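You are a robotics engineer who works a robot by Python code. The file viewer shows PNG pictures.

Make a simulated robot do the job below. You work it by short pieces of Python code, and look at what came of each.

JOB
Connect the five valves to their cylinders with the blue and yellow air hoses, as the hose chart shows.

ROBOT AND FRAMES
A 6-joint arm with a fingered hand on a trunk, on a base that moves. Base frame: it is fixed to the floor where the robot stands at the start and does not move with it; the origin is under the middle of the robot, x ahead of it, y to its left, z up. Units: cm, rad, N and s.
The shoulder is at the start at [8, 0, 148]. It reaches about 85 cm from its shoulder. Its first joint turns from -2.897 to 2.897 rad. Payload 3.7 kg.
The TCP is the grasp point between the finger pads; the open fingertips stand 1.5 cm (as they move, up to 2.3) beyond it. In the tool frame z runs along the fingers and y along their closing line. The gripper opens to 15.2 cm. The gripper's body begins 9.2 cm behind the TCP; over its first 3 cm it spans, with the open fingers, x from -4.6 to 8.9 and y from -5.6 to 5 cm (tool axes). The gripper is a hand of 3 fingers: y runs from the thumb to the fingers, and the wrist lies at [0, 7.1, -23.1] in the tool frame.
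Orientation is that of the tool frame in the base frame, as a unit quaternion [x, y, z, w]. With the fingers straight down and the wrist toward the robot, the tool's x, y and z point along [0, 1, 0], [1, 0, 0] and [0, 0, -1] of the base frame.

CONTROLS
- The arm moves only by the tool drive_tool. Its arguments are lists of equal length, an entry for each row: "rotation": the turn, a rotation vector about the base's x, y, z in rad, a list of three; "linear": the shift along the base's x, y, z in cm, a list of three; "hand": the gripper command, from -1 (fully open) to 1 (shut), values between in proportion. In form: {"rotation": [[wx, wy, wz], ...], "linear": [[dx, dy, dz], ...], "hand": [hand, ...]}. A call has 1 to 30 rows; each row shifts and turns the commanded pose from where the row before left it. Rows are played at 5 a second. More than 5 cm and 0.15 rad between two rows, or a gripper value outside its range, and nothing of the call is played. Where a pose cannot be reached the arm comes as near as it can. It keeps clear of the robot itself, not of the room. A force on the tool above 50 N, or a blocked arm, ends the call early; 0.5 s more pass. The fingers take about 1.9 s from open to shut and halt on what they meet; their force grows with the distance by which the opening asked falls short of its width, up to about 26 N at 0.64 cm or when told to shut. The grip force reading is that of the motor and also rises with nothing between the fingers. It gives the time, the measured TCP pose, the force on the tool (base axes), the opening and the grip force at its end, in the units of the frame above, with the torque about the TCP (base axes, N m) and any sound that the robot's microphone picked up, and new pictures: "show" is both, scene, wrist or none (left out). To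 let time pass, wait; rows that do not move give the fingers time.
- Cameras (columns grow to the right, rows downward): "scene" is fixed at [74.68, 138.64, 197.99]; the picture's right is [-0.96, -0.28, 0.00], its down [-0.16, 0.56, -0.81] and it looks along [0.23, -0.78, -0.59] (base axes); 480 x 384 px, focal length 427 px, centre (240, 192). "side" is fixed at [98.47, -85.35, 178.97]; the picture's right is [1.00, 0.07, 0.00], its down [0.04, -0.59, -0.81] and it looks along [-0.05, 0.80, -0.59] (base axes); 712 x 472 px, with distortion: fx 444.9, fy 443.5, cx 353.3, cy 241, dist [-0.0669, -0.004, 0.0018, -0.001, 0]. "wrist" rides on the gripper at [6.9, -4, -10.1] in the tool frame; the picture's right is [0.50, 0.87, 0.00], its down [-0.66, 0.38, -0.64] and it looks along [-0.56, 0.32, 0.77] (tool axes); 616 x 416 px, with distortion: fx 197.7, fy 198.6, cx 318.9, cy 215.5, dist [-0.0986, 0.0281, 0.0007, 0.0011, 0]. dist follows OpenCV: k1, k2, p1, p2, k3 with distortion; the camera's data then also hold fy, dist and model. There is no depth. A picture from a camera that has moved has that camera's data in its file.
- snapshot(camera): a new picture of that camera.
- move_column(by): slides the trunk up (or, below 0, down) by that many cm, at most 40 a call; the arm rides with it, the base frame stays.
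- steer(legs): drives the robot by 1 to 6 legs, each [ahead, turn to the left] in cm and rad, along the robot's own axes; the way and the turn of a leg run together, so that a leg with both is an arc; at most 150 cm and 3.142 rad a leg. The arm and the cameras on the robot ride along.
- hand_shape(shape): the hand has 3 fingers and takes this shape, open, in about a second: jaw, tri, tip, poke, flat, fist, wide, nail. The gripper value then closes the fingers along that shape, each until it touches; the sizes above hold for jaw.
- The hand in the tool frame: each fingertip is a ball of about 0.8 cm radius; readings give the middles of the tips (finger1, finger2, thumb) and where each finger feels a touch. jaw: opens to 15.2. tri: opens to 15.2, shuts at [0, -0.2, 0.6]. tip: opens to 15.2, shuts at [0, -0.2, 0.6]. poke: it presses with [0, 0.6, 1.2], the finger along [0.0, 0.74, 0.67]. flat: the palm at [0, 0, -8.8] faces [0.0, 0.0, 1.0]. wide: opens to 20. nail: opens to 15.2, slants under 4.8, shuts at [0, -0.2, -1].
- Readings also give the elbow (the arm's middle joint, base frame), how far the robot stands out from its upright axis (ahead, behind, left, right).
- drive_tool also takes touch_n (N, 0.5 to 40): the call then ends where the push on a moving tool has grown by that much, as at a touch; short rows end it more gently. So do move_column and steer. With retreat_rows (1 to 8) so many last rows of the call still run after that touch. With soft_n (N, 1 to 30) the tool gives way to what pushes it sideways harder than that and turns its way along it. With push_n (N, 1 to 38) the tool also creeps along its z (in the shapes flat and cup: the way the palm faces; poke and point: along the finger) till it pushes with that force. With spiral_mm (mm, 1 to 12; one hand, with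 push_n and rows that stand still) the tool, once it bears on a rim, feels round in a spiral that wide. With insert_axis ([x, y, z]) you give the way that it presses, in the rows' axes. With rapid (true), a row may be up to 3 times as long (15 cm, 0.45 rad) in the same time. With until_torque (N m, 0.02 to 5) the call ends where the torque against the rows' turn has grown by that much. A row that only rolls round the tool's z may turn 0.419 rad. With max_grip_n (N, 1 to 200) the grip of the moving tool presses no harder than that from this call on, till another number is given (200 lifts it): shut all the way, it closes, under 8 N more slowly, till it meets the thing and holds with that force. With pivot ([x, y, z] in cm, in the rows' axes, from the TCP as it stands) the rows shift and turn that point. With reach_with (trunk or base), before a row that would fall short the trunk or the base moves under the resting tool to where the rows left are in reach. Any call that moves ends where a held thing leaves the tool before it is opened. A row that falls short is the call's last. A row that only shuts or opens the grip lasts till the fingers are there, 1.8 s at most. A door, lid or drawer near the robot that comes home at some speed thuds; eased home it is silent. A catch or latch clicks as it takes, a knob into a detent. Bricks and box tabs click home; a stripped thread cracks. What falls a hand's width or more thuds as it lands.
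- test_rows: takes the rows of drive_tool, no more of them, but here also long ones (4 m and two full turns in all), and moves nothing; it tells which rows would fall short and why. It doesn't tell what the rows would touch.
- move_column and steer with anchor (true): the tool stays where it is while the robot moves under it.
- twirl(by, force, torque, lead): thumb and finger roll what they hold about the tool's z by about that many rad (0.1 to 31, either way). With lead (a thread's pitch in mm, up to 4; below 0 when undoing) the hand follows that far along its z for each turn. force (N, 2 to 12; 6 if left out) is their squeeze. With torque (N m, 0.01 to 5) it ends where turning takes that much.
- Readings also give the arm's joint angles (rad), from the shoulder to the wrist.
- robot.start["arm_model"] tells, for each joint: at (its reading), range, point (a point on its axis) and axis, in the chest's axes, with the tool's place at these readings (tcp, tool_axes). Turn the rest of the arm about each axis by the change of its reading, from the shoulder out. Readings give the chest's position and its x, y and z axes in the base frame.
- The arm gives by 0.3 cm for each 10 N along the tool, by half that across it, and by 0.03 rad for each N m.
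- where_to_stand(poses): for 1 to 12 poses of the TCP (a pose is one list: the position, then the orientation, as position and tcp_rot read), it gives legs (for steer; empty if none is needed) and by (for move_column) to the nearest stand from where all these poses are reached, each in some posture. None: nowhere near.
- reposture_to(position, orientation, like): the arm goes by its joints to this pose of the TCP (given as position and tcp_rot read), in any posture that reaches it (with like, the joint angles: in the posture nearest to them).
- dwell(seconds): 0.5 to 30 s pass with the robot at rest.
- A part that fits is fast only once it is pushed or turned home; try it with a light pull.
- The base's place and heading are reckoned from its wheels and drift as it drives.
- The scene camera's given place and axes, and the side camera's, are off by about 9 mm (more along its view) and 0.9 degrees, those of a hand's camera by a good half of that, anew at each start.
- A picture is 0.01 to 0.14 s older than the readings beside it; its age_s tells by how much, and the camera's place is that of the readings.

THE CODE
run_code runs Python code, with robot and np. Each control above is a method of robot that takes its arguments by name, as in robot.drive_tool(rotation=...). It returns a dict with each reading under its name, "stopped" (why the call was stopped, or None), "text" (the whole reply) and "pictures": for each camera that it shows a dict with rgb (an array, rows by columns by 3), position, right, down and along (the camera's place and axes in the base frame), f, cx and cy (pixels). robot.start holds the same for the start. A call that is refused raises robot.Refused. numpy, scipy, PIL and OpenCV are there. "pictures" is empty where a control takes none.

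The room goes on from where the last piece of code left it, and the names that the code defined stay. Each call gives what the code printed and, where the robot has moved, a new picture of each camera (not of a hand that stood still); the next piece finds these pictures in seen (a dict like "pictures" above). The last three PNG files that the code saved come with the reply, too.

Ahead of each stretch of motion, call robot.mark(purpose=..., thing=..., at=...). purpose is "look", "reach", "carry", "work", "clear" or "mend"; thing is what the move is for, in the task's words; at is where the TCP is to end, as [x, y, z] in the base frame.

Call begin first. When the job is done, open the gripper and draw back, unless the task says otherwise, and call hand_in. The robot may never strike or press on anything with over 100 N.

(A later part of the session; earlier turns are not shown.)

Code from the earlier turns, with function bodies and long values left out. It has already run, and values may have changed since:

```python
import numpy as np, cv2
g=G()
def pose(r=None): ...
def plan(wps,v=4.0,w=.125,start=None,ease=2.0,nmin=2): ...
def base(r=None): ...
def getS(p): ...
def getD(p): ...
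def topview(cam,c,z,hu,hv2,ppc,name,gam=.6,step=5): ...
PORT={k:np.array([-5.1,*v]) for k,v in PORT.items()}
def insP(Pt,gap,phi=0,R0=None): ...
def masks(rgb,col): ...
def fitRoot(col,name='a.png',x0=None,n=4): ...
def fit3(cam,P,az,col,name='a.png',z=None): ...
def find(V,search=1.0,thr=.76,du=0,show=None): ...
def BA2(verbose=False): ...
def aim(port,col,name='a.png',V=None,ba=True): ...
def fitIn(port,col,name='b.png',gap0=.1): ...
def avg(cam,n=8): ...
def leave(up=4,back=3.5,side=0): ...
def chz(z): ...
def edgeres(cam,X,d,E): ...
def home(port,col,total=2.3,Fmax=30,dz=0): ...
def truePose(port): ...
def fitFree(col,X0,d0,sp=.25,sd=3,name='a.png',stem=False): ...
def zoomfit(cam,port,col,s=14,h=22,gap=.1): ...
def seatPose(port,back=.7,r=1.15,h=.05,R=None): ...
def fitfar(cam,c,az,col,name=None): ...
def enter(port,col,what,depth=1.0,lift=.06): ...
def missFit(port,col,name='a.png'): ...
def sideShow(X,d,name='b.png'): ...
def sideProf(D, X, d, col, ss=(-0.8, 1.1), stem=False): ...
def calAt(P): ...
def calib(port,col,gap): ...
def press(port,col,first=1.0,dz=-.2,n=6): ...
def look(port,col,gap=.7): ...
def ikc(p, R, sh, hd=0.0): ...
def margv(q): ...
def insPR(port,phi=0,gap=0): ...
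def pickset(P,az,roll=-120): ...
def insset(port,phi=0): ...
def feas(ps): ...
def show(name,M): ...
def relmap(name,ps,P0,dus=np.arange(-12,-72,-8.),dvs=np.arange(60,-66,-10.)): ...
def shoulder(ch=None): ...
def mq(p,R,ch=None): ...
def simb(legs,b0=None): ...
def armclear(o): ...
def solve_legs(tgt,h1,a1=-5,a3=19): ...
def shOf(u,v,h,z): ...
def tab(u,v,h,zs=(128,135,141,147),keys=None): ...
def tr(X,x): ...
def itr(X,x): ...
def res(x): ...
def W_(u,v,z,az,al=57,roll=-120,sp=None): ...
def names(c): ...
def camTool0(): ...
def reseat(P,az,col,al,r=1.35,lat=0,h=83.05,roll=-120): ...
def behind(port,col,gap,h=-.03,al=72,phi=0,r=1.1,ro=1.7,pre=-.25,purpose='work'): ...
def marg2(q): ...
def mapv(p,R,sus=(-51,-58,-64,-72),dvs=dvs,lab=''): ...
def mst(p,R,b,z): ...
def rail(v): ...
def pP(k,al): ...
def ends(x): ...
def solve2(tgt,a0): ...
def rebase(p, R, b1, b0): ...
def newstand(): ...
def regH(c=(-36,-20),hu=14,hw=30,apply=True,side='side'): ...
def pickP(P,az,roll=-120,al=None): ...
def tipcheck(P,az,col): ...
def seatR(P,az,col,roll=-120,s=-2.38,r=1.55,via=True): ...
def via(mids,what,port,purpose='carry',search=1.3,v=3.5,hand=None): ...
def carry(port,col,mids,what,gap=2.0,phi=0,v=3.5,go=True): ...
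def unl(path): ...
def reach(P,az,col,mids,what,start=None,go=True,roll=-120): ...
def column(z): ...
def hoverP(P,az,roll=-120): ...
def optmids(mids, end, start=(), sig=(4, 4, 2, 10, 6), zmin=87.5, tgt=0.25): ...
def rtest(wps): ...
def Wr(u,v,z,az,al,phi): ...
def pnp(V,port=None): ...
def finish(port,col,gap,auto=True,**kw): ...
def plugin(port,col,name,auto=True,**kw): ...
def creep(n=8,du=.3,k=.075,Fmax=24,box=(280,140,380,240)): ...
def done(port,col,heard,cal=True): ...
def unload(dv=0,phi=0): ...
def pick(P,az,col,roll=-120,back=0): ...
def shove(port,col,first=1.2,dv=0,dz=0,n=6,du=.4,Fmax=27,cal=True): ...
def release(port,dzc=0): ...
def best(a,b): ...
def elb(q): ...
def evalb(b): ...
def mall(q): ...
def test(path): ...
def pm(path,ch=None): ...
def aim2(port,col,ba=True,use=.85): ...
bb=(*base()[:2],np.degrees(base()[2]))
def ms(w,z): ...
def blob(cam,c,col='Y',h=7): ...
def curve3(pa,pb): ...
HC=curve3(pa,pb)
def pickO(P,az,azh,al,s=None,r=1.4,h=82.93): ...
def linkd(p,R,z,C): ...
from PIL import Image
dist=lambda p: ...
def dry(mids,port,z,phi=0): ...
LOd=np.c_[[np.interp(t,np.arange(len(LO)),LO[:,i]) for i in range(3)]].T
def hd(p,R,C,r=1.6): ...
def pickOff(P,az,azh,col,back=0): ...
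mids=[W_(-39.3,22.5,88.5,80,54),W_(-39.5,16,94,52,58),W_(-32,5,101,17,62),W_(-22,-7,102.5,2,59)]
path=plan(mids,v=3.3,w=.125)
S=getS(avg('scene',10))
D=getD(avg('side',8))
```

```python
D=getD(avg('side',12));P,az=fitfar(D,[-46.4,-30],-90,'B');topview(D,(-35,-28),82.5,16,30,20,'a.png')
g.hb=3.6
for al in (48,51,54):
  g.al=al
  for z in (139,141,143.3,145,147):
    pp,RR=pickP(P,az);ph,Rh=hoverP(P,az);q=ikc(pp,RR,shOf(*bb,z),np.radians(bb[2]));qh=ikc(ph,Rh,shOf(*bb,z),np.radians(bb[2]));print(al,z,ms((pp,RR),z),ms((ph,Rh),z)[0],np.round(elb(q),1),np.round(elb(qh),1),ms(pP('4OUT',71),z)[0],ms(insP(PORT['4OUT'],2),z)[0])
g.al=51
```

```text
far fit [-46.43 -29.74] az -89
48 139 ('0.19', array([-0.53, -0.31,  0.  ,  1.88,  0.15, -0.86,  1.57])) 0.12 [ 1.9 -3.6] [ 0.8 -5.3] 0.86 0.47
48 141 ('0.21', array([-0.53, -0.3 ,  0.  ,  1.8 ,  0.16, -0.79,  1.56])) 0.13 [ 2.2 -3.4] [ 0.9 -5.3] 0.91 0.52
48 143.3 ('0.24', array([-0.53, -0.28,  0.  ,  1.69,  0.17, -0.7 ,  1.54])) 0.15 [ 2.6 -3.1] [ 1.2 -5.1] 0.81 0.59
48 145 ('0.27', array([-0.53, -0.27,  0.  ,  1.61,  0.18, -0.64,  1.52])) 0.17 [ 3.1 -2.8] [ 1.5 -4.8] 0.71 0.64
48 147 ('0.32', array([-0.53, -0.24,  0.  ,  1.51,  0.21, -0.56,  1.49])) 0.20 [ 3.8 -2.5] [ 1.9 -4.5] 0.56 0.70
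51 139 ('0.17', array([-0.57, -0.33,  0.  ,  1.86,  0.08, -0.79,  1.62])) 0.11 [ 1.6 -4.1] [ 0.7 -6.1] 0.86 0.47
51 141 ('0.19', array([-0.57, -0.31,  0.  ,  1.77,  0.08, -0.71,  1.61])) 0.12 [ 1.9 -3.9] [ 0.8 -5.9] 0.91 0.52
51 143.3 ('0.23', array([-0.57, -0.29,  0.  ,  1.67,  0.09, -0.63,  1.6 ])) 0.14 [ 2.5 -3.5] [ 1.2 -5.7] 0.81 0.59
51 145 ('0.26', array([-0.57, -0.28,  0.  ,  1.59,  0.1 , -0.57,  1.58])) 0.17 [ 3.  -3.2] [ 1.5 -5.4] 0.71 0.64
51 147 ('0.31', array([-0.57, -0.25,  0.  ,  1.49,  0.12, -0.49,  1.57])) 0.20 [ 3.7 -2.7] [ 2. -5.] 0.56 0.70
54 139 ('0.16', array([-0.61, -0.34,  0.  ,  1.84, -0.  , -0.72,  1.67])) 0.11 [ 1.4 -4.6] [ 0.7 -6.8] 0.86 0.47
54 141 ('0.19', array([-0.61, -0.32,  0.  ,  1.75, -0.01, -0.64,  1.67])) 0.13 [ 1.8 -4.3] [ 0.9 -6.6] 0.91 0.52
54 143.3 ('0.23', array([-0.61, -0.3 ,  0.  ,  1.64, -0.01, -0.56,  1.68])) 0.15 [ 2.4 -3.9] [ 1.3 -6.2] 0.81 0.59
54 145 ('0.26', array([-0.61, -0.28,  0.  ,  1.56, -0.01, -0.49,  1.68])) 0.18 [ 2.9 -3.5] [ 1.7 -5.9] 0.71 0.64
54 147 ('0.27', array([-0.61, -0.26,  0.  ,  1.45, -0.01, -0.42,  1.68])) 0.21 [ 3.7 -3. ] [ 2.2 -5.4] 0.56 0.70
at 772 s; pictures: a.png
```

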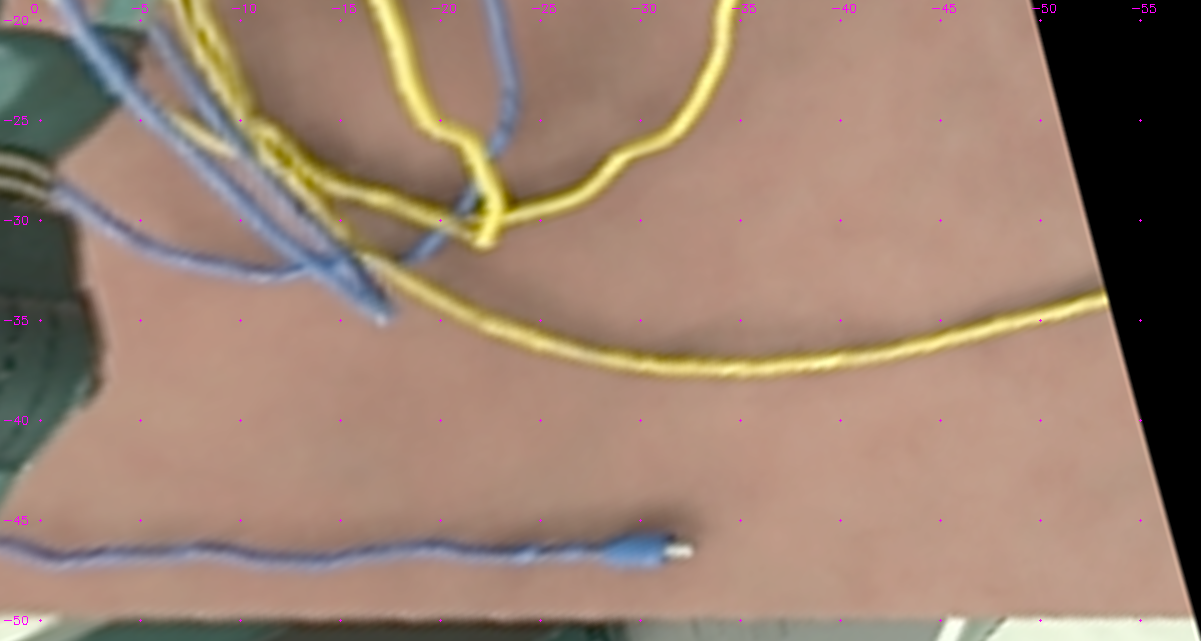

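```python
g.al=50;g.hb=3.2
ph,Rh=hoverP(P,az)
for mids in ([W_(-22,-11,101,-10,60),W_(-35,-18,98,-50,54)],[W_(-22,-11,101,-10,60),W_(-35,-21,100,-48,54)],[W_(-21,-11,102,-12,60),W_(-33,-20,102,-45,54),W_(-43,-25.5,93,-76,50)]):
    p0,R0=pose();path=plan(mids+[(ph,Rh,2.5)],w=.135,start=(p0+[-1.3,0,4],R0));q=ikc(np.array(path[0]),np.array(path[1]),shOf(*bb,147),np.radians(bb[2]));print(mall(q).round(2),elb(q)[0].min())
    HB=np.array([(-8,-20.3,105),(-14,-20.3,103.7),(-20,-20.5,101),(-25,-20.7,97.5),(-29,-21,93),(-32,-21,88),(-33,-19,85)]);print([hd(p,R,np.r_[HB,HC])[0] for p,R in zip(*path)])
```

```text
[0.72 0.81 0.74 0.65 0.59 0.58 0.57 0.46 0.37 0.31 0.26 0.22 0.19 0.17 0.15 0.15 0.15 0.17 0.2  0.21] 1.178328745244543
[5.0, 5.1, 4.9, 5.3, 5.9, 6.9, 6.7, 6.4, 6.4, 6.5, 6.3, 6.6, 7.4, 7.9, 8.2, 8.6, 8.7, 8.5, 8.4, 8.5]
[0.72 0.81 0.75 0.65 0.59 0.58 0.59 0.49 0.42 0.36 0.31 0.25 0.21 0.17 0.14 0.13 0.14 0.16 0.19 0.21] 1.0052297073570786
[5.0, 5.1, 4.9, 5.2, 5.9, 6.8, 6.1, 5.5, 5.7, 6.3, 6.8, 7.6, 8.4, 9.3, 9.6, 9.5, 9.0, 8.8, 8.5, 8.5]
[0.72 0.82 0.74 0.65 0.6  0.61 0.56 0.5  0.44 0.38 0.31 0.24 0.2  0.18 0.17 0.18 0.2  0.21] 1.5887540172733203
[5.0, 5.1, 4.7, 5.3, 6.8, 7.1, 5.9, 5.5, 6.0, 7.5, 8.0, 8.7, 9.3, 8.8, 8.6, 8.7, 8.5, 8.5]
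at 772 s; pictures: none, as the robot has not moved
```

```python
release('5OUT',3.8)
P1,az1=reach(P,az,'B',mids,'blue air hose for valve 4 OUT',start=[]);print(P1,az1)
```

```text
chest [-69.8   7.1 147.1] [-10.57 -11.13  97.28] None
rows 17 ikerr 0.01 dq 0.25 jmargin 0.43 q_end [-0.66 -0.33  0.    1.66  0.   -0.59  1.75] [(3.4, 'tip', 'valves', 0), (4.8, 'fing', 'valves', 0), (6.3, 'fing', 'CLAMP', 0)]
margin min 0.42 at 9/17, end 0.44, largest joint step 0.25, q1 -0.80..-0.56, elbow x 1.4
every row is in reach
pick margin 0.36 [-0.55 -0.25  0.    1.49  0.15 -0.51  1.53] [(5.2, 'palm', 'table'), (10.3, 'cam', 'table')]
t 777.8 stop None p [-46.63 -24.95  86.63] F [-1.12 -0.02 -0.6 ] w 1.66 gf 0.1 {"joints allow a turn about the tool's z of": [0.349, -5.411], 'stops so far': 1}
   off target [-0.09  0.03  0.03] ang 0.007
fit3 [-46.26 -29.83  82.7 ] az -88.9 rms 0.21 [78, 15, 6]
[-46.26 -29.83  82.7 ] -88.85398667063545
at 778 s; pictures: scene, wrist, side, a.png
```

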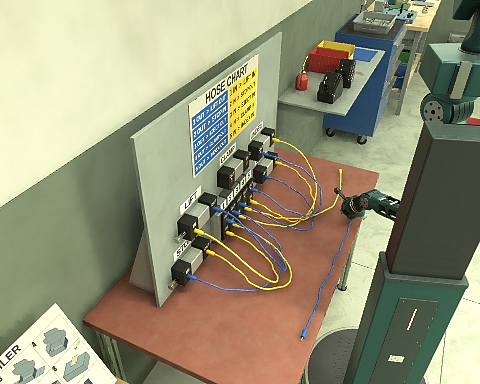

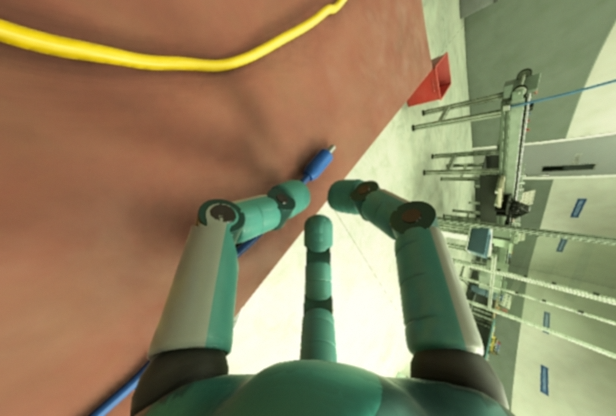

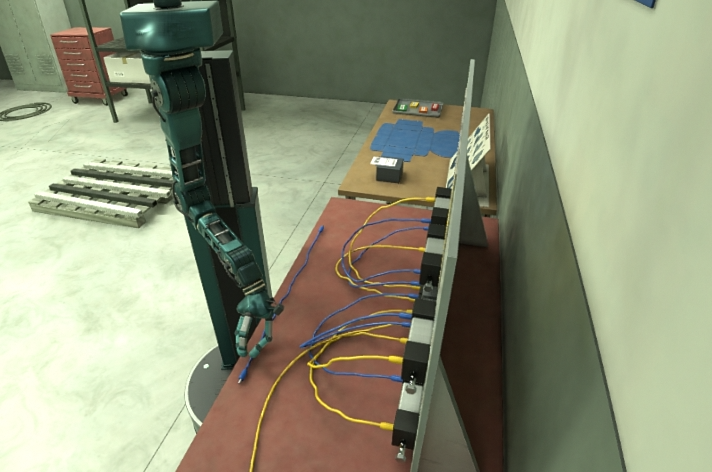

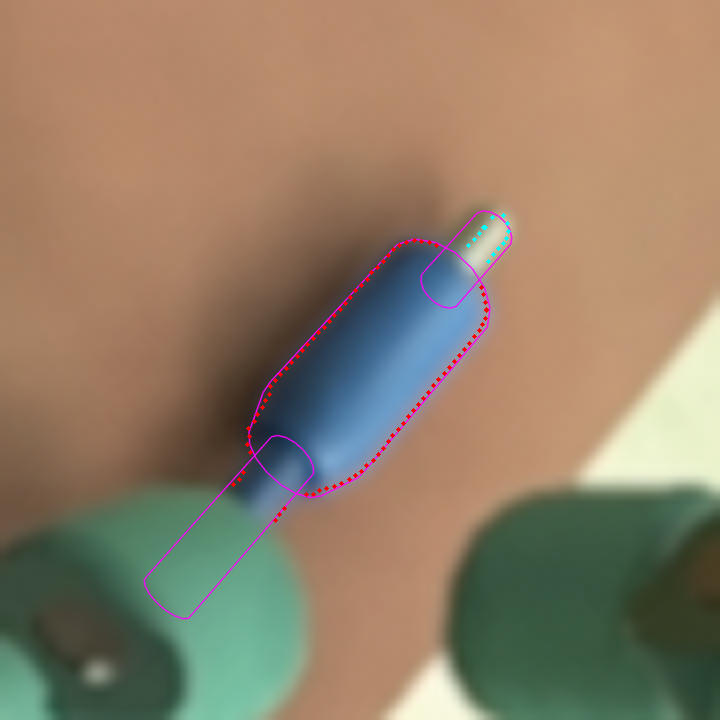

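```python
okp=pick(P1,az1,'B');print(okp)
if okp:
    mids=[W_(-43,-25.5,93,-76,52),W_(-33,-18,101,-42,56),W_(-22,-8,100.5,-8,58)]
    dry(mids,'4OUT',147.1)
```

```text
rows 6 ikerr 0.01 dq 0.06 jmargin 0.83 q_end [-0.56 -0.25  0.    1.5   0.14 -0.51  1.55] [(5.3, 'palm', 'table', 6), (10.4, 'cam', 'table', 6), (10.5, 'flange', 'table', 6)]
   r [1.66 1.6  1.45] z [0.61 0.6  0.62] touch [None, None, [-0.45, -1.58, 1.57]]
fit3 [-46.3  -29.86  82.7 ] az -88.9 rms 0.23 [54, 19, 13]
pinch s -2.31 lat 0.06 h [83.01 83.09]
t 781.4 stop None p [-46.32 -27.53  83.76] F [-1.25 -0.87  6.1 ] w 0.12 gf 4.8 {'mean force': [-0.37, 0.34, 4.97], 'touch': [[0.65, 0.46, 1.52], None, [-0.3, -0.97, 1.4]], "joints allow a turn about the tool's z of": [0.349, -5.585], 'stops so far': 1}
[[0.8, 0.39, 0.61], [-0.93, 0.55, 0.68], [0.01, -0.94, 0.75]] [84.06 82.92 82.93]
t 782.4 stop None p [-46.36 -27.34  84.53] F [-0.71  0.47 -0.1 ] w 0.11 gf 5.4 {"joints allow a turn about the tool's z of": [0.349, -5.411], 'stops so far': 1}
[[0.61, 0.29, 0.51], [-0.93, 0.55, 0.68], [-0.02, -1.02, 0.63]]
root: ahead 0.76 lat -0.09 up -0.06 yaw -1.8 pitch 0.7 rms 0.18 [44, 12, 0] tip [1.71 1.28 4.76]
(array([0.49, 0.48, 2.58]), array([0.46, 0.3 , 0.83])) 0.17715664672378306
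True
[0.31 0.28 0.23 0.18 0.16 0.16 0.18 0.22 0.28 0.34 0.41 0.5  0.6  0.59 0.58 0.59 0.63 0.68 0.74 0.77 0.78] 0.16
at 782 s; pictures: scene, wrist, side, b.png, a.png
```

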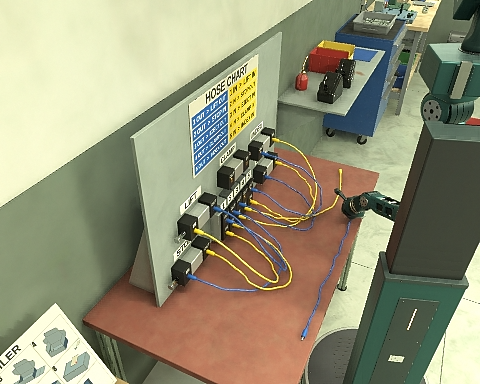

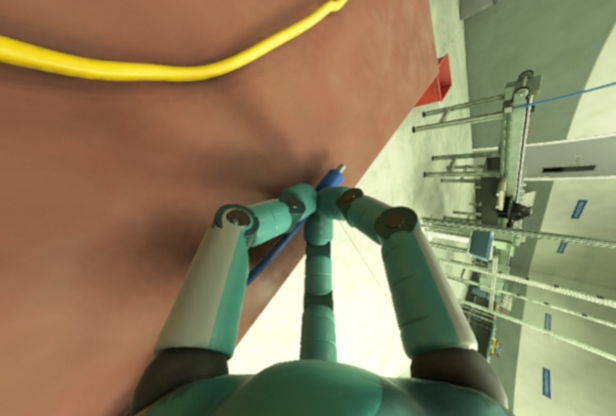

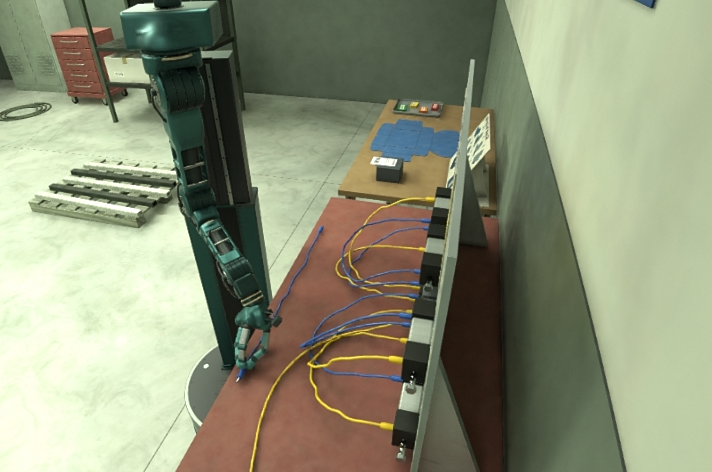

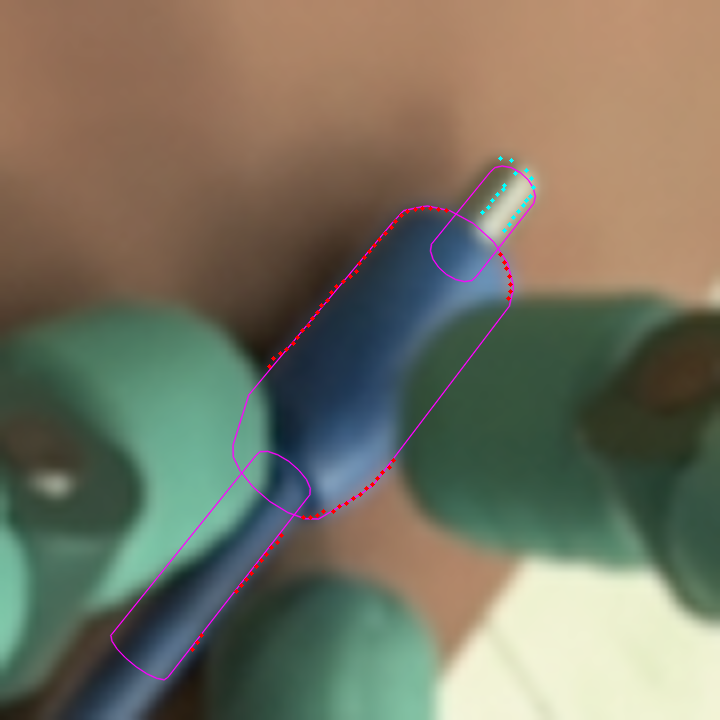

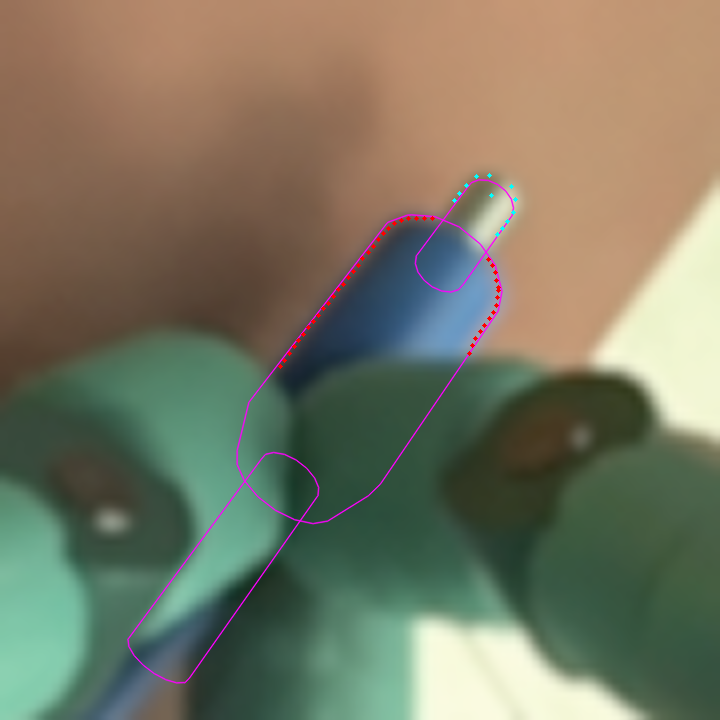

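```python
mids=[W_(-43,-25,93,-76,52),W_(-33.5,-17,101,-42,56),W_(-22,-7.5,100.5,-8,58)]
via(mids,'blue air hose for valve 4 OUT','4OUT',v=3.3);fitRoot('B');print(g.plug,g.rms)
if g.rms<.45: carry('4OUT','B',[],'blue air hose for valve 4 OUT',v=3)
```

```text
rows 15 ikerr 0.00 dq 0.13 jmargin 0.43 q_end [-0.86 -0.03  0.    1.84  0.73 -1.4   0.52] [(5.8, 'palm', 'table', 0), (10.9, 'cam', 'table', 0), (11.1, 'flange', 'table', 0)]
margin min 0.38 at 0/15, end 0.60, largest joint step 0.13, q1 -0.86..-0.56, elbow x 1.0
every row is in reach
t 785.8 stop None p [-21.82  -7.58 100.74] F [ 0.88 -0.33  0.4 ] w 0.11 gf 5.2 {"joints allow a turn about the tool's z of": [1.92, -3.84], 'stops so far': 1}
   off target [ 0.18 -0.08  0.24] ang 0.006
['4OUT', 'CLAMP IN'] [0.1 0. ] [-0.01 -0.01  0.03]
root: ahead 0.72 lat -0.09 up -0.08 yaw -0.3 pitch 2.8 rms 0.16 [43, 17, 0] tip [1.84 1.24 4.64]
(array([0.52, 0.46, 2.51]), array([0.5 , 0.3 , 0.81])) 0.16358110601297346
rows 8 ikerr 0.00 dq 0.13 jmargin 0.60 q_end [-0.96  0.33  0.    1.13  0.77 -1.23  0.29] [(4.9, 'tip', 'valves', 8), (5.7, 'fing', 'valves', 8), (8.3, 'fing', 'CLAMP', 7)]
margin min 0.59 at 0/8, end 0.77, largest joint step 0.13, q1 -0.96..-0.86, elbow x 10.3
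every row is in reach
t 787.7 stop None p [-12.33  -5.47  93.16] F [-0.98  0.31 -0.6 ] w 0.11 gf 4.7 {"joints allow a turn about the tool's z of": [2.094, -3.84], 'stops so far': 1}
   off target [-0.15 -0.11 -0.14] ang 0.004
[[0.47, 0.34, 0.55], [-0.93, 0.55, 0.68], [-0.02, -1.02, 0.63]]
root: ahead 0.67 lat -0.04 up -0.12 yaw -1.1 pitch 4.8 rms 0.15 [40, 18, 0] tip [1.88 1.26 4.54]
['4OUT'] [0.] shift [ 0.11 -0.   -0.02] tip [-7.33 -5.57 92.33] dir [ 1.   -0.02  0.03] to hole [2.23 0.09 0.04]
side: body -0.22 (53) stem -0.28 (46) cal -0.01 -> -0.25 True
=> e [2.04 0.21 0.22] dir [ 1.   -0.03  0.01]
at 788 s; pictures: scene, wrist, side, a.png, b.png
```

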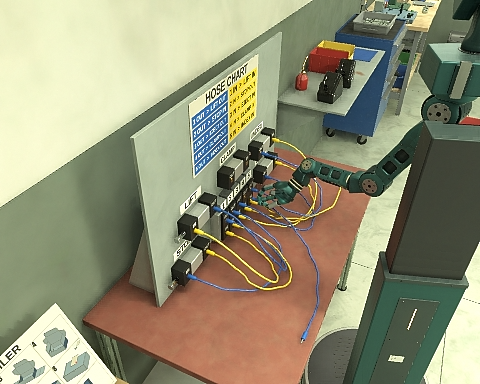

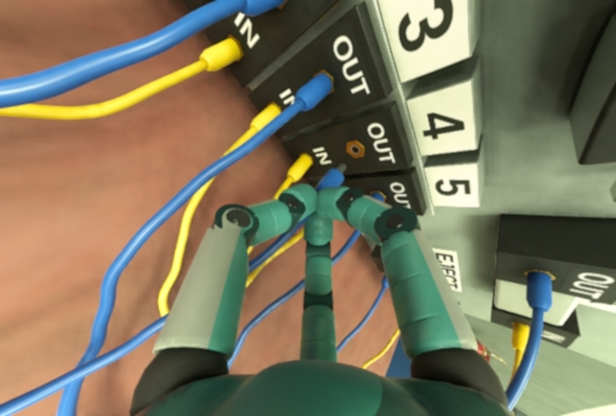

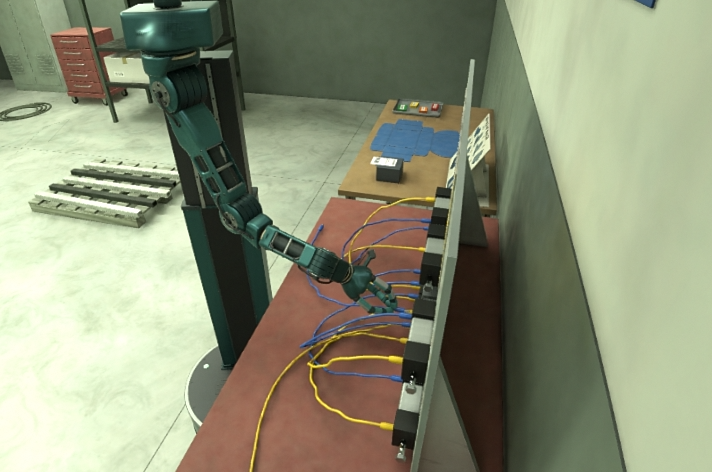

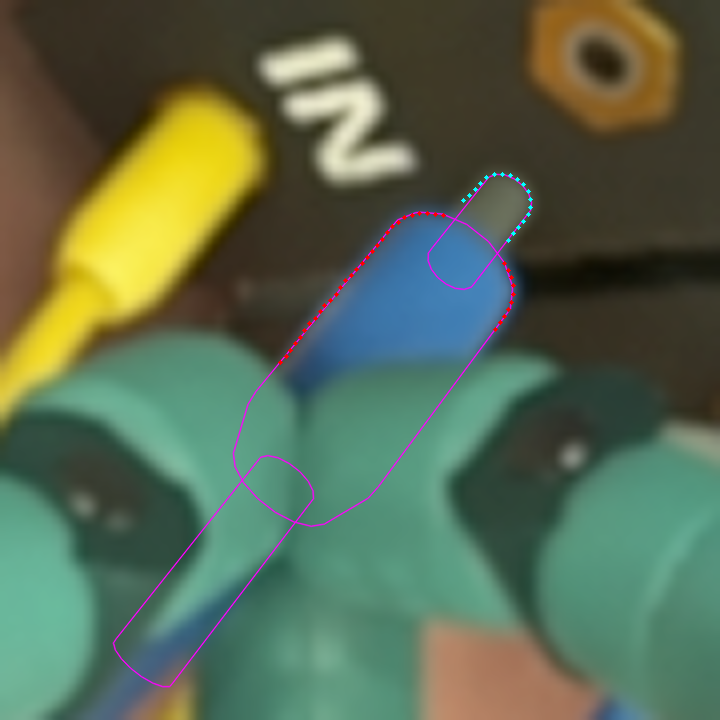

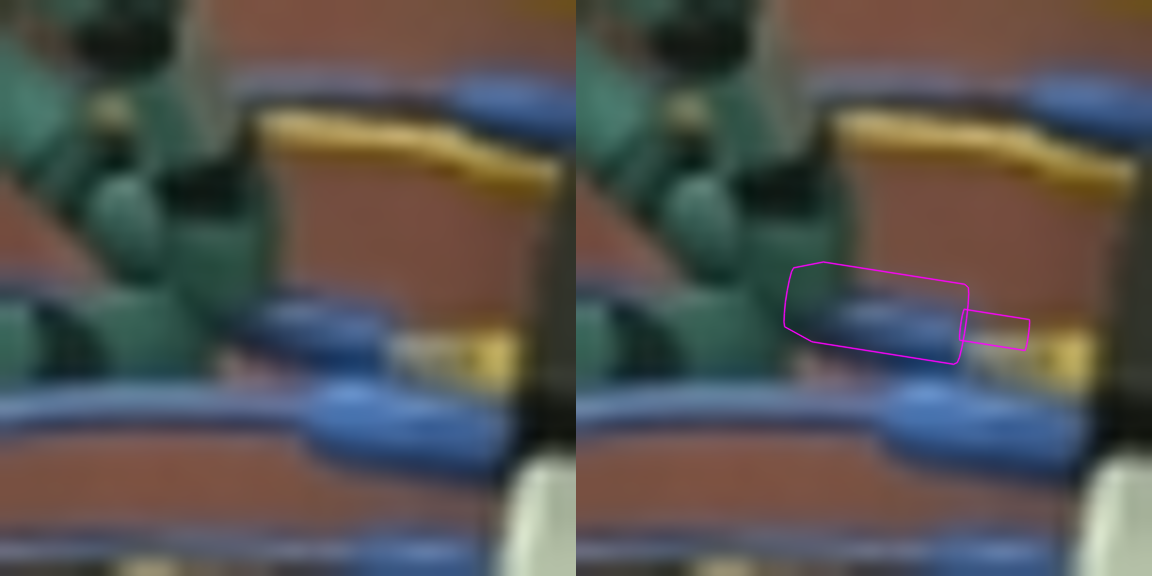

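```python
g.e=np.array([2.06,.19,.19])
plugin('4OUT','B','blue air hose',al=71)
```

```text
entered F [-4.7  0.2  0.8] None [[0.51, 0.34, 0.45], [-0.93, 0.55, 0.68], [-0.02, -1.02, 0.63]]
front gap 0.51 [-0.03  0.02] [ 0. -0.] 0
step [-0.49 -0.1  -0.56] turn [ 0.   -0.32 -0.04] (0.55, array([-0.94,  0.35,  0.  ,  0.85,  1.1 , -0.93, -0.23]))
[(1.6, 'tip', 'valves'), (3.0, 'fing', 'valves'), (6.9, 'tip', 'panel')]
[-4.86  0.21  0.6 ] [-0.5  0.4  0.7] 5.3 [[0.49, 0.34, 0.29], [-0.89, 0.56, 0.46], [-0.04, -1.09, 0.62]]
free fit [-0.04 -0.11 -0.01] [-0.6  0.3]
tips rel. rear [[-0.9, 0.02, 1.1], [-1.1, -0.86, 0.01], [-0.97, 1.0, -0.12]] dir [ 1.   -0.01  0.  ] rear-port [-3.59 -0.1  -0.02] side 0.18 (50) cal -0.01
[-9.41 -5.28 92.77] [-14.5   0.6   2.5] 5.4 [[0.65, 0.41, 0.36], [-0.89, 0.56, 0.46], [0.02, -1.0, 0.56]] [True, True, True] None None
[-9.3  -5.3  92.95] [-12.6   0.4   0.4] 4.7 [[0.71, 0.4, 0.41], [-0.89, 0.56, 0.46], [0.02, -1.0, 0.56]] [True, True, True] None None
[-8.88 -5.2  93.06] [-12.9   0.4   0.6] 5.0 [[0.71, 0.4, 0.41], [-1.0, 0.55, 0.46], [0.02, -1.0, 0.56]] [True, True, True] snap None
front gap -0.20 [-0.07  0.03] [-1.8  0.9] 0
side offset in hole 0.21 (37), predicted -0.01
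LATCHED 4OUT 18 ['1IN', '1OUT', '2IN', '2OUT', '3IN', '3OUT', '4IN', '4OUT', '5IN', '5OUT', 'EJECT IN', 'EJECT OUT', 'INDEX IN', 'INDEX OUT', 'LIFT IN', 'LIFT OUT', 'STOP IN', 'STOP OUT']
at 797 s; pictures: scene, wrist, side, a.png, c.png, b.png
```

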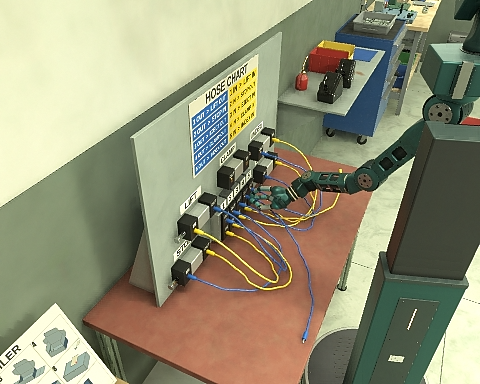

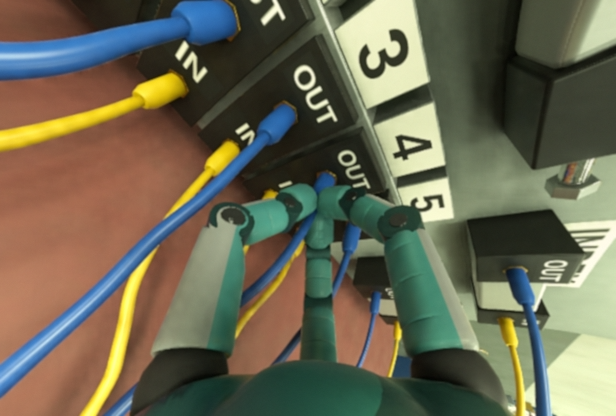

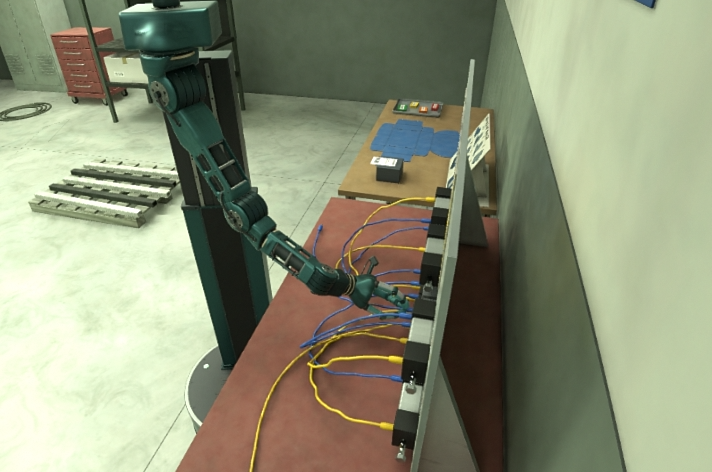

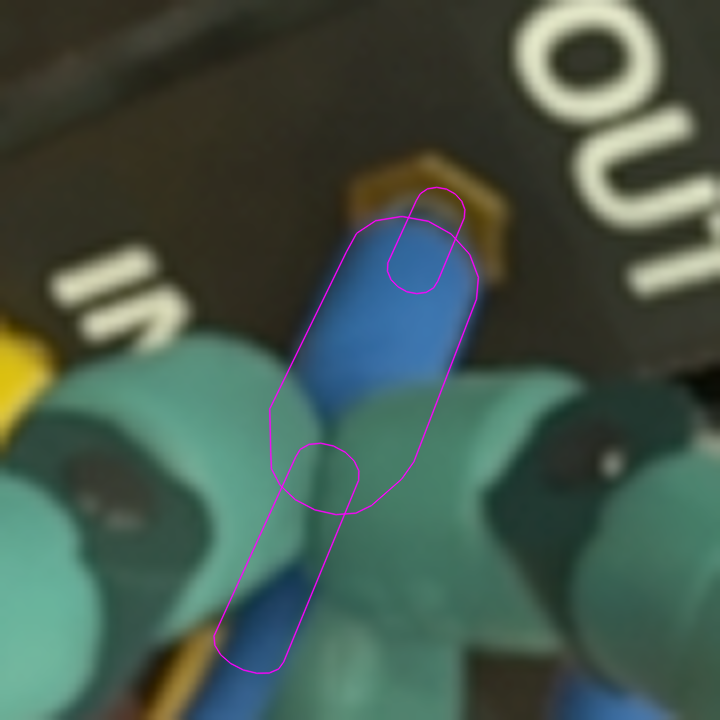

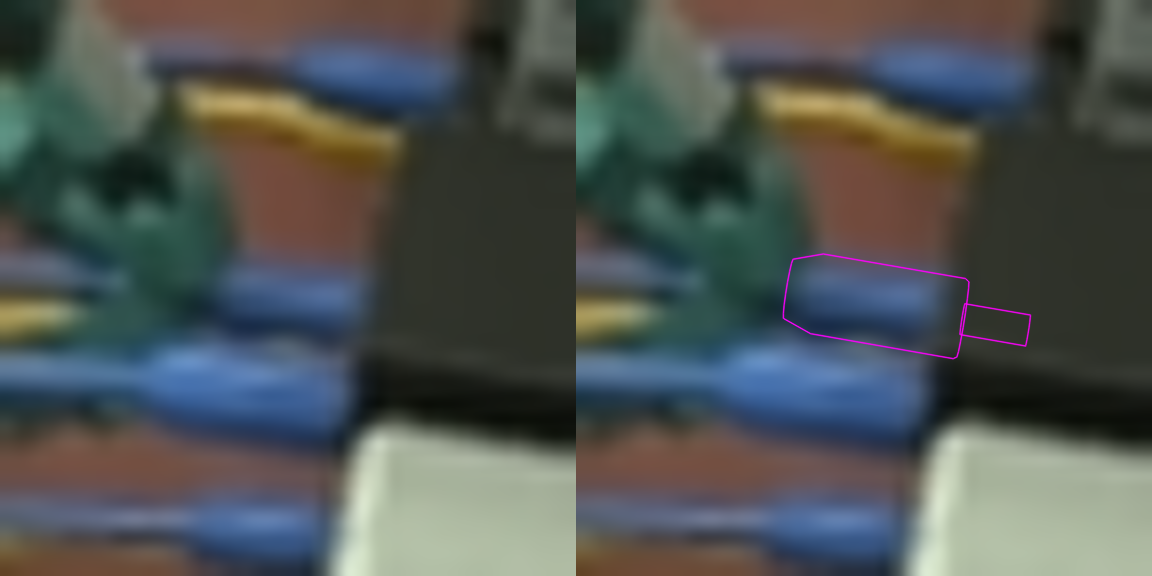

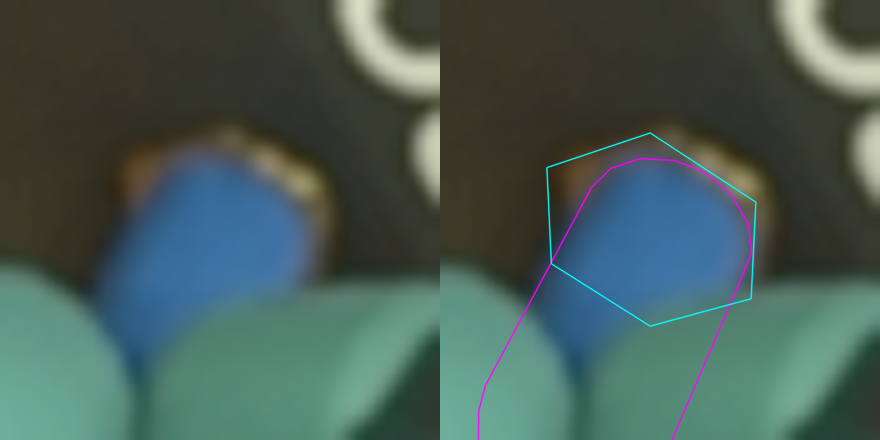

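```python
S=getS(avg('scene',16));topview(S,(-35,20),82.5,16,30,20,'a.png');P,az=fitfar(S,[-46.5,39.5],95,'B')
for azh in (az,az-8):
  for al in (48,52,56):
    pp,RR=pickO(P,az,azh,al);ph=pp-3.2*RR[:,2]+[0,0,g.hz];q=ikc(pp,RR,shOf(*bb,147),np.radians(bb[2]))
    print(round(azh),al,[(z,ms((pp,RR),z)[0],ms((ph,RR),z)[0]) for z in (143,145,147.1)],q.round(2),np.round(elb(q),1),hd(pp,RR,LOd))
for al in (57,71): print([(k,ms(pP(k,al),147.1)[0]) for k in ('CLAMP OUT','CLAMP IN')])
print([(k,ms(insP(PORT[k],2),147.1)) for k in ('CLAMP OUT','CLAMP IN')])
```

```text
far fit [-47.06  39.52] az 96
96 48 [(143, '0.30', '0.19'), (145, '0.30', '0.25'), (147.1, '0.27', '0.33')] [-1.93  0.32  0.    0.83  0.65 -1.51 -0.35] [ 3.1 13.1] (7.0, 18)
96 52 [(143, '0.33', '0.22'), (145, '0.33', '0.29'), (147.1, '0.29', '0.37')] [-1.9   0.32  0.    0.78  0.7  -1.47 -0.44] [ 3.4 13.3] (6.2, 18)
96 56 [(143, '0.35', '0.26'), (145, '0.35', '0.33'), (147.1, '0.31', '0.40')] [-1.88  0.33  0.    0.71  0.75 -1.43 -0.55] [ 3.6 13.8] (5.5, 18)
88 48 [(143, '0.28', '0.27'), (145, '0.28', '0.33'), (147.1, '0.28', '0.33')] [-1.95  0.23  0.    0.97  0.7  -1.45 -0.2 ] [ 3.8 10.5] (8.6, 18)
88 52 [(143, '0.31', '0.31'), (145, '0.31', '0.37'), (147.1, '0.31', '0.37')] [-1.92  0.22  0.    0.93  0.75 -1.41 -0.3 ] [ 4.2 10.3] (8.1, 18)
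88 56 [(143, '0.33', '0.35'), (145, '0.33', '0.40'), (147.1, '0.33', '0.40')] [-1.9   0.22  0.    0.88  0.81 -1.38 -0.4 ] [ 4.5 10.4] (7.6, 18)
[('CLAMP OUT', '0.57'), ('CLAMP IN', '0.42')]
[('CLAMP OUT', '0.82'), ('CLAMP IN', '0.67')]
[('CLAMP OUT', ('0.43', array([-1.25,  0.34,  0.  ,  1.73,  0.59, -1.57,  0.92]))), ('CLAMP IN', ('0.29', array([-0.93,  0.4 ,  0.  ,  1.65,  0.73, -1.71,  0.67])))]
at 797 s; pictures: a.png
```

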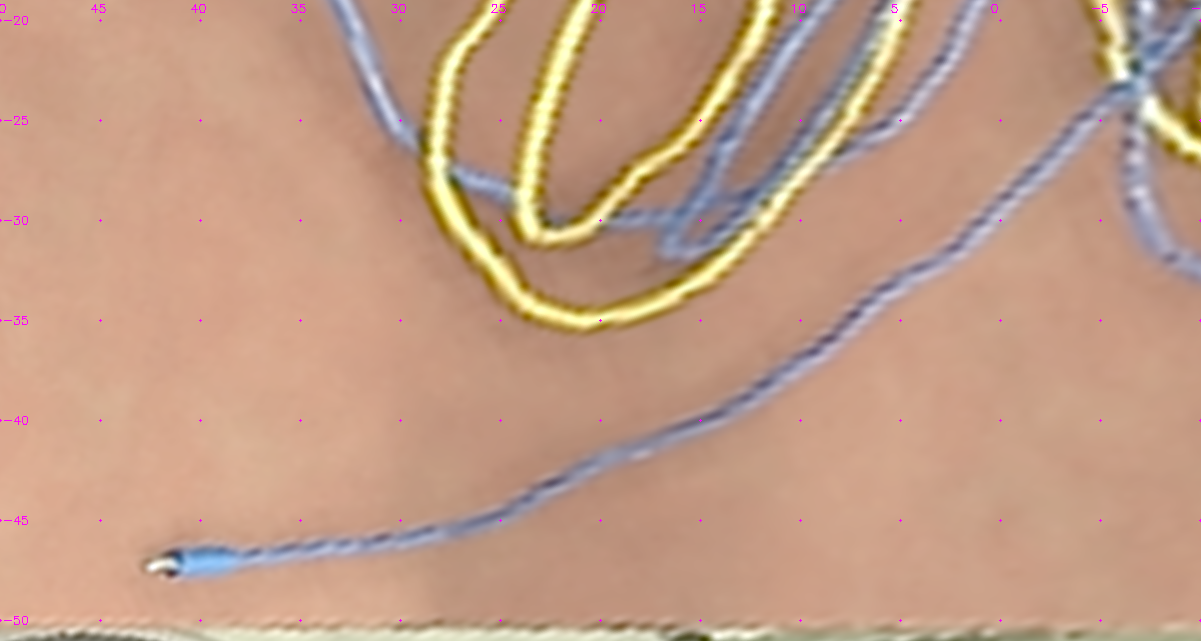

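```python
g.al=51;g.hb=3.4
mids=[W_(-22,-1,101,4,62),W_(-37,13,101,24,58),W_(-45.5,28,94,62,54)]
ph,Rh=hoverP(P,az-3);path=plan(unload()+mids+[(ph,Rh,2.5)],w=.135);q=ikc(np.array(path[0]),np.array(path[1]),shoulder(),base()[2]);print(mall(q).round(2),elb(q)[0].min());print([hd(p,R,LOd)[0] for p,R in zip(*path)])
reach(P,az-3,'B',mids,'blue air hose for CLAMP OUT',go=False)
```

```text
[0.49 0.5  0.56 0.81 0.82 0.7  0.62 0.57 0.53 0.44 0.39 0.38 0.39 0.4  0.44 0.52 0.49 0.46 0.42 0.39 0.37 0.37 0.37] 4.714783041598592
[18.4, 18.4, 18.5, 18.4, 18.8, 18.9, 18.9, 18.0, 16.4, 15.1, 13.3, 11.5, 10.8, 10.6, 10.2, 10.6, 11.5, 11.3, 10.7, 10.5, 10.7, 9.9, 9.1]
rows 22 ikerr 0.01 dq 0.25 jmargin 0.38 q_end [-1.86  0.17  0.    1.14  0.69 -1.63 -0.3 ] [(1.7, 'tip', 'valves', 0), (3.1, 'fing', 'valves', 0), (7.0, 'tip', 'panel', 0)]
margin min 0.34 at 22/22, end 0.34, largest joint step 0.25, q1 -1.86..-0.94, elbow x 4.7
every row is in reach
pick margin 0.54 [-1.92  0.28  0.    0.86  0.71 -1.46 -0.36] [(5.0, 'palm', 'table'), (10.2, 'flange', 'table')]
at 797 s; pictures: scene, wrist, side
```

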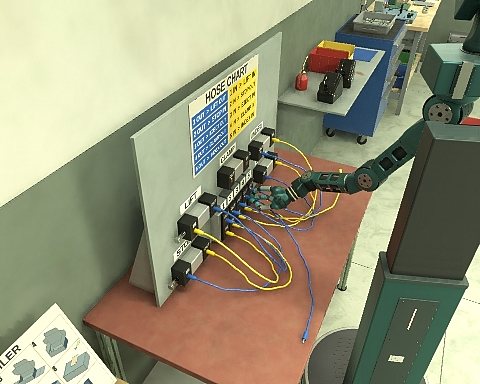

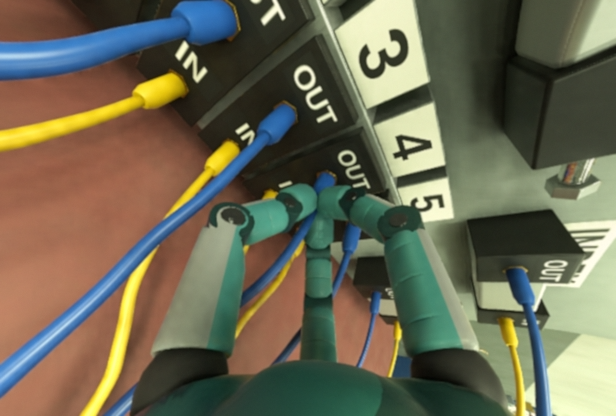

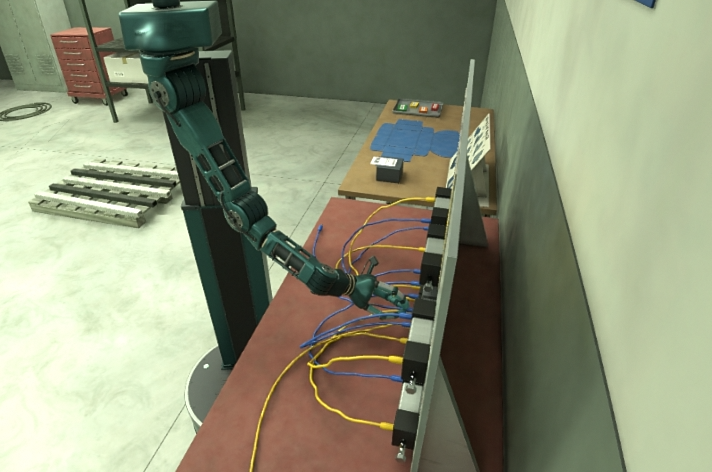

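```python
P1,az1=reach(P,az-3,'B',mids,'blue air hose for CLAMP OUT');print(P1,az1)
```

```text
rows 22 ikerr 0.01 dq 0.25 jmargin 0.38 q_end [-1.86  0.17  0.    1.14  0.69 -1.63 -0.3 ] [(1.7, 'tip', 'valves', 0), (3.1, 'fing', 'valves', 0), (7.0, 'tip', 'panel', 0)]
margin min 0.34 at 22/22, end 0.34, largest joint step 0.25, q1 -1.86..-0.94, elbow x 4.7
every row is in reach
pick margin 0.54 [-1.92  0.28  0.    0.86  0.71 -1.46 -0.36] [(5.0, 'palm', 'table'), (10.2, 'flange', 'table')]
t 801.6 stop None p [-46.79  34.29  86.95] F [ 0.73 -0.06  0.1 ] w 1.65 gf 0.0 {"joints allow a turn about the tool's z of": [3.316, -2.618], 'stops so far': 1}
   off target [ 0.84 -0.27  0.27] ang 0.007
fit3 [-46.93  39.71  82.7 ] az 94.2 rms 0.09 [74, 14, 11]
[-46.93  39.71  82.7 ] 94.20913624534434
at 802 s; pictures: scene, wrist, side, a.png
```

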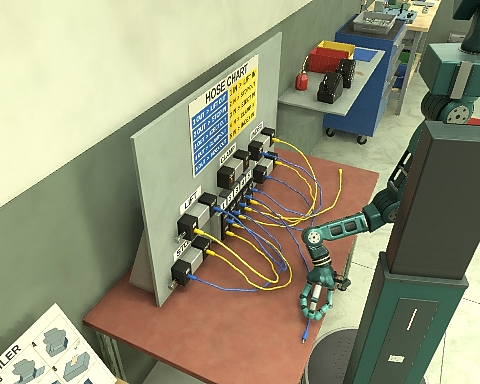

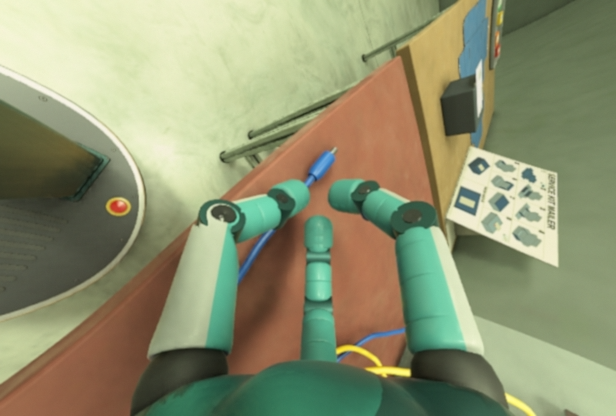

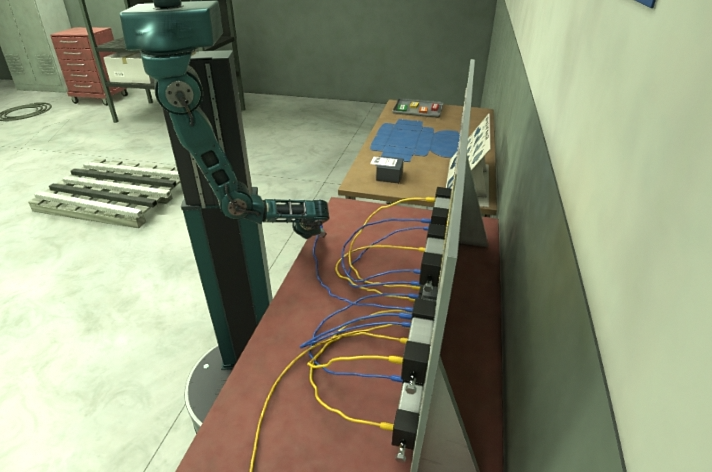

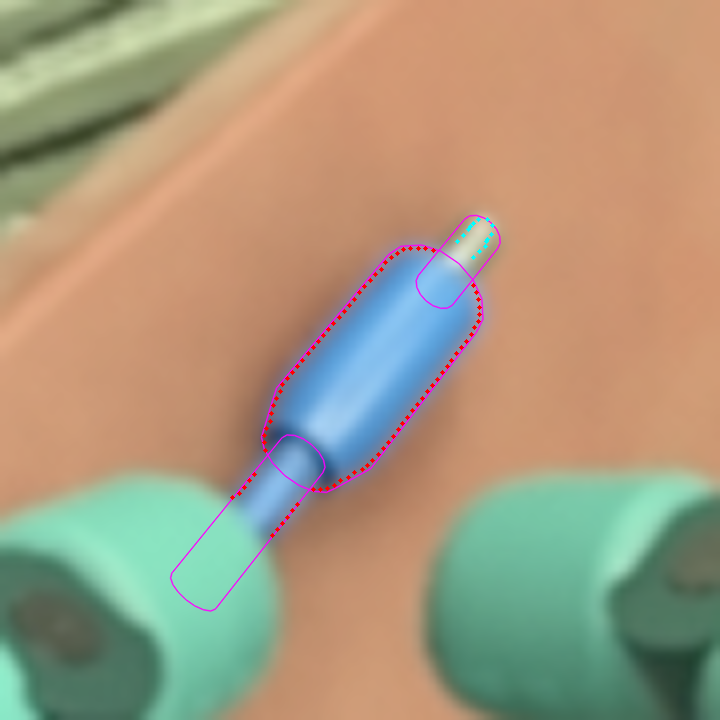

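```python
okp=pick(P1,az1,'B');print(okp)
if okp:
    mids=[W_(-45.5,33,91,72,54),W_(-39,21,102,30,60),W_(-23,8,110,3,60)]
    dry(mids,'CLAMP OUT',147.1)
    path=plan(mids,v=3.3,w=.125);print([hd(p,R,LOd,.9)[0] for p,R in zip(*path)])
```

```text
rows 6 ikerr 0.01 dq 0.09 jmargin 0.38 q_end [-1.92  0.3   0.    0.84  0.7  -1.47 -0.38] [(5.1, 'palm', 'table', 6), (10.3, 'flange', 'table', 6), (10.7, 'cam', 'table', 6)]
   r [1.61 1.59 1.51] z [0.56 0.62 0.61] touch [None, None, [-0.48, -1.68, 1.47]]
fit3 [-46.85  39.82  82.7 ] az 94.0 rms 0.24 [53, 18, 9]
pinch s -2.53 lat 0.17 h [82.93 83.01]
t 805.1 stop None p [-46.46  37.58  83.82] F [ 0.14 -0.69  4.4 ] w 0.0 gf 4.9 {'mean force': [-0.78, -1.17, 4.98], 'touch': [[0.41, 0.25, 1.41], None, None], "joints allow a turn about the tool's z of": [0.524, -2.443], 'stops so far': 1}
[[0.57, 0.31, 0.55], [-0.98, 0.65, 0.72], [0.03, -0.89, 0.71]] [83.98 82.96 83.05]
t 806.0 stop None p [-46.6   37.59  84.73] F [ 0.61  0.02 -0.4 ] w 0.0 gf 5.2 {"joints allow a turn about the tool's z of": [1.047, -2.618], 'stops so far': 1}
[[0.57, 0.32, 0.59], [-0.98, 0.65, 0.72], [0.03, -0.89, 0.71]]
root: ahead 0.88 lat -0.05 up -0.25 yaw -0.9 pitch 1.2 rms 0.17 [45, 15, 0] tip [1.71 1.27 5.  ]
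(array([0.45, 0.5 , 2.83]), array([0.48, 0.29, 0.83])) 0.17293009586093153
True
[0.3  0.31 0.33 0.36 0.38 0.41 0.43 0.46 0.49 0.47 0.41 0.35 0.31 0.28 0.27 0.29 0.33 0.4  0.46 0.45 0.45 0.46 0.49 0.5 ] 0.2
[7.2, 7.8, 9.8, 11.3, 11.0, 10.9, 11.1, 11.4, 10.7, 9.9, 9.7, 10.0, 10.3, 10.8, 11.5, 12.7, 13.9, 14.6, 14.7]
at 806 s; pictures: scene, wrist, side, b.png, a.png
```

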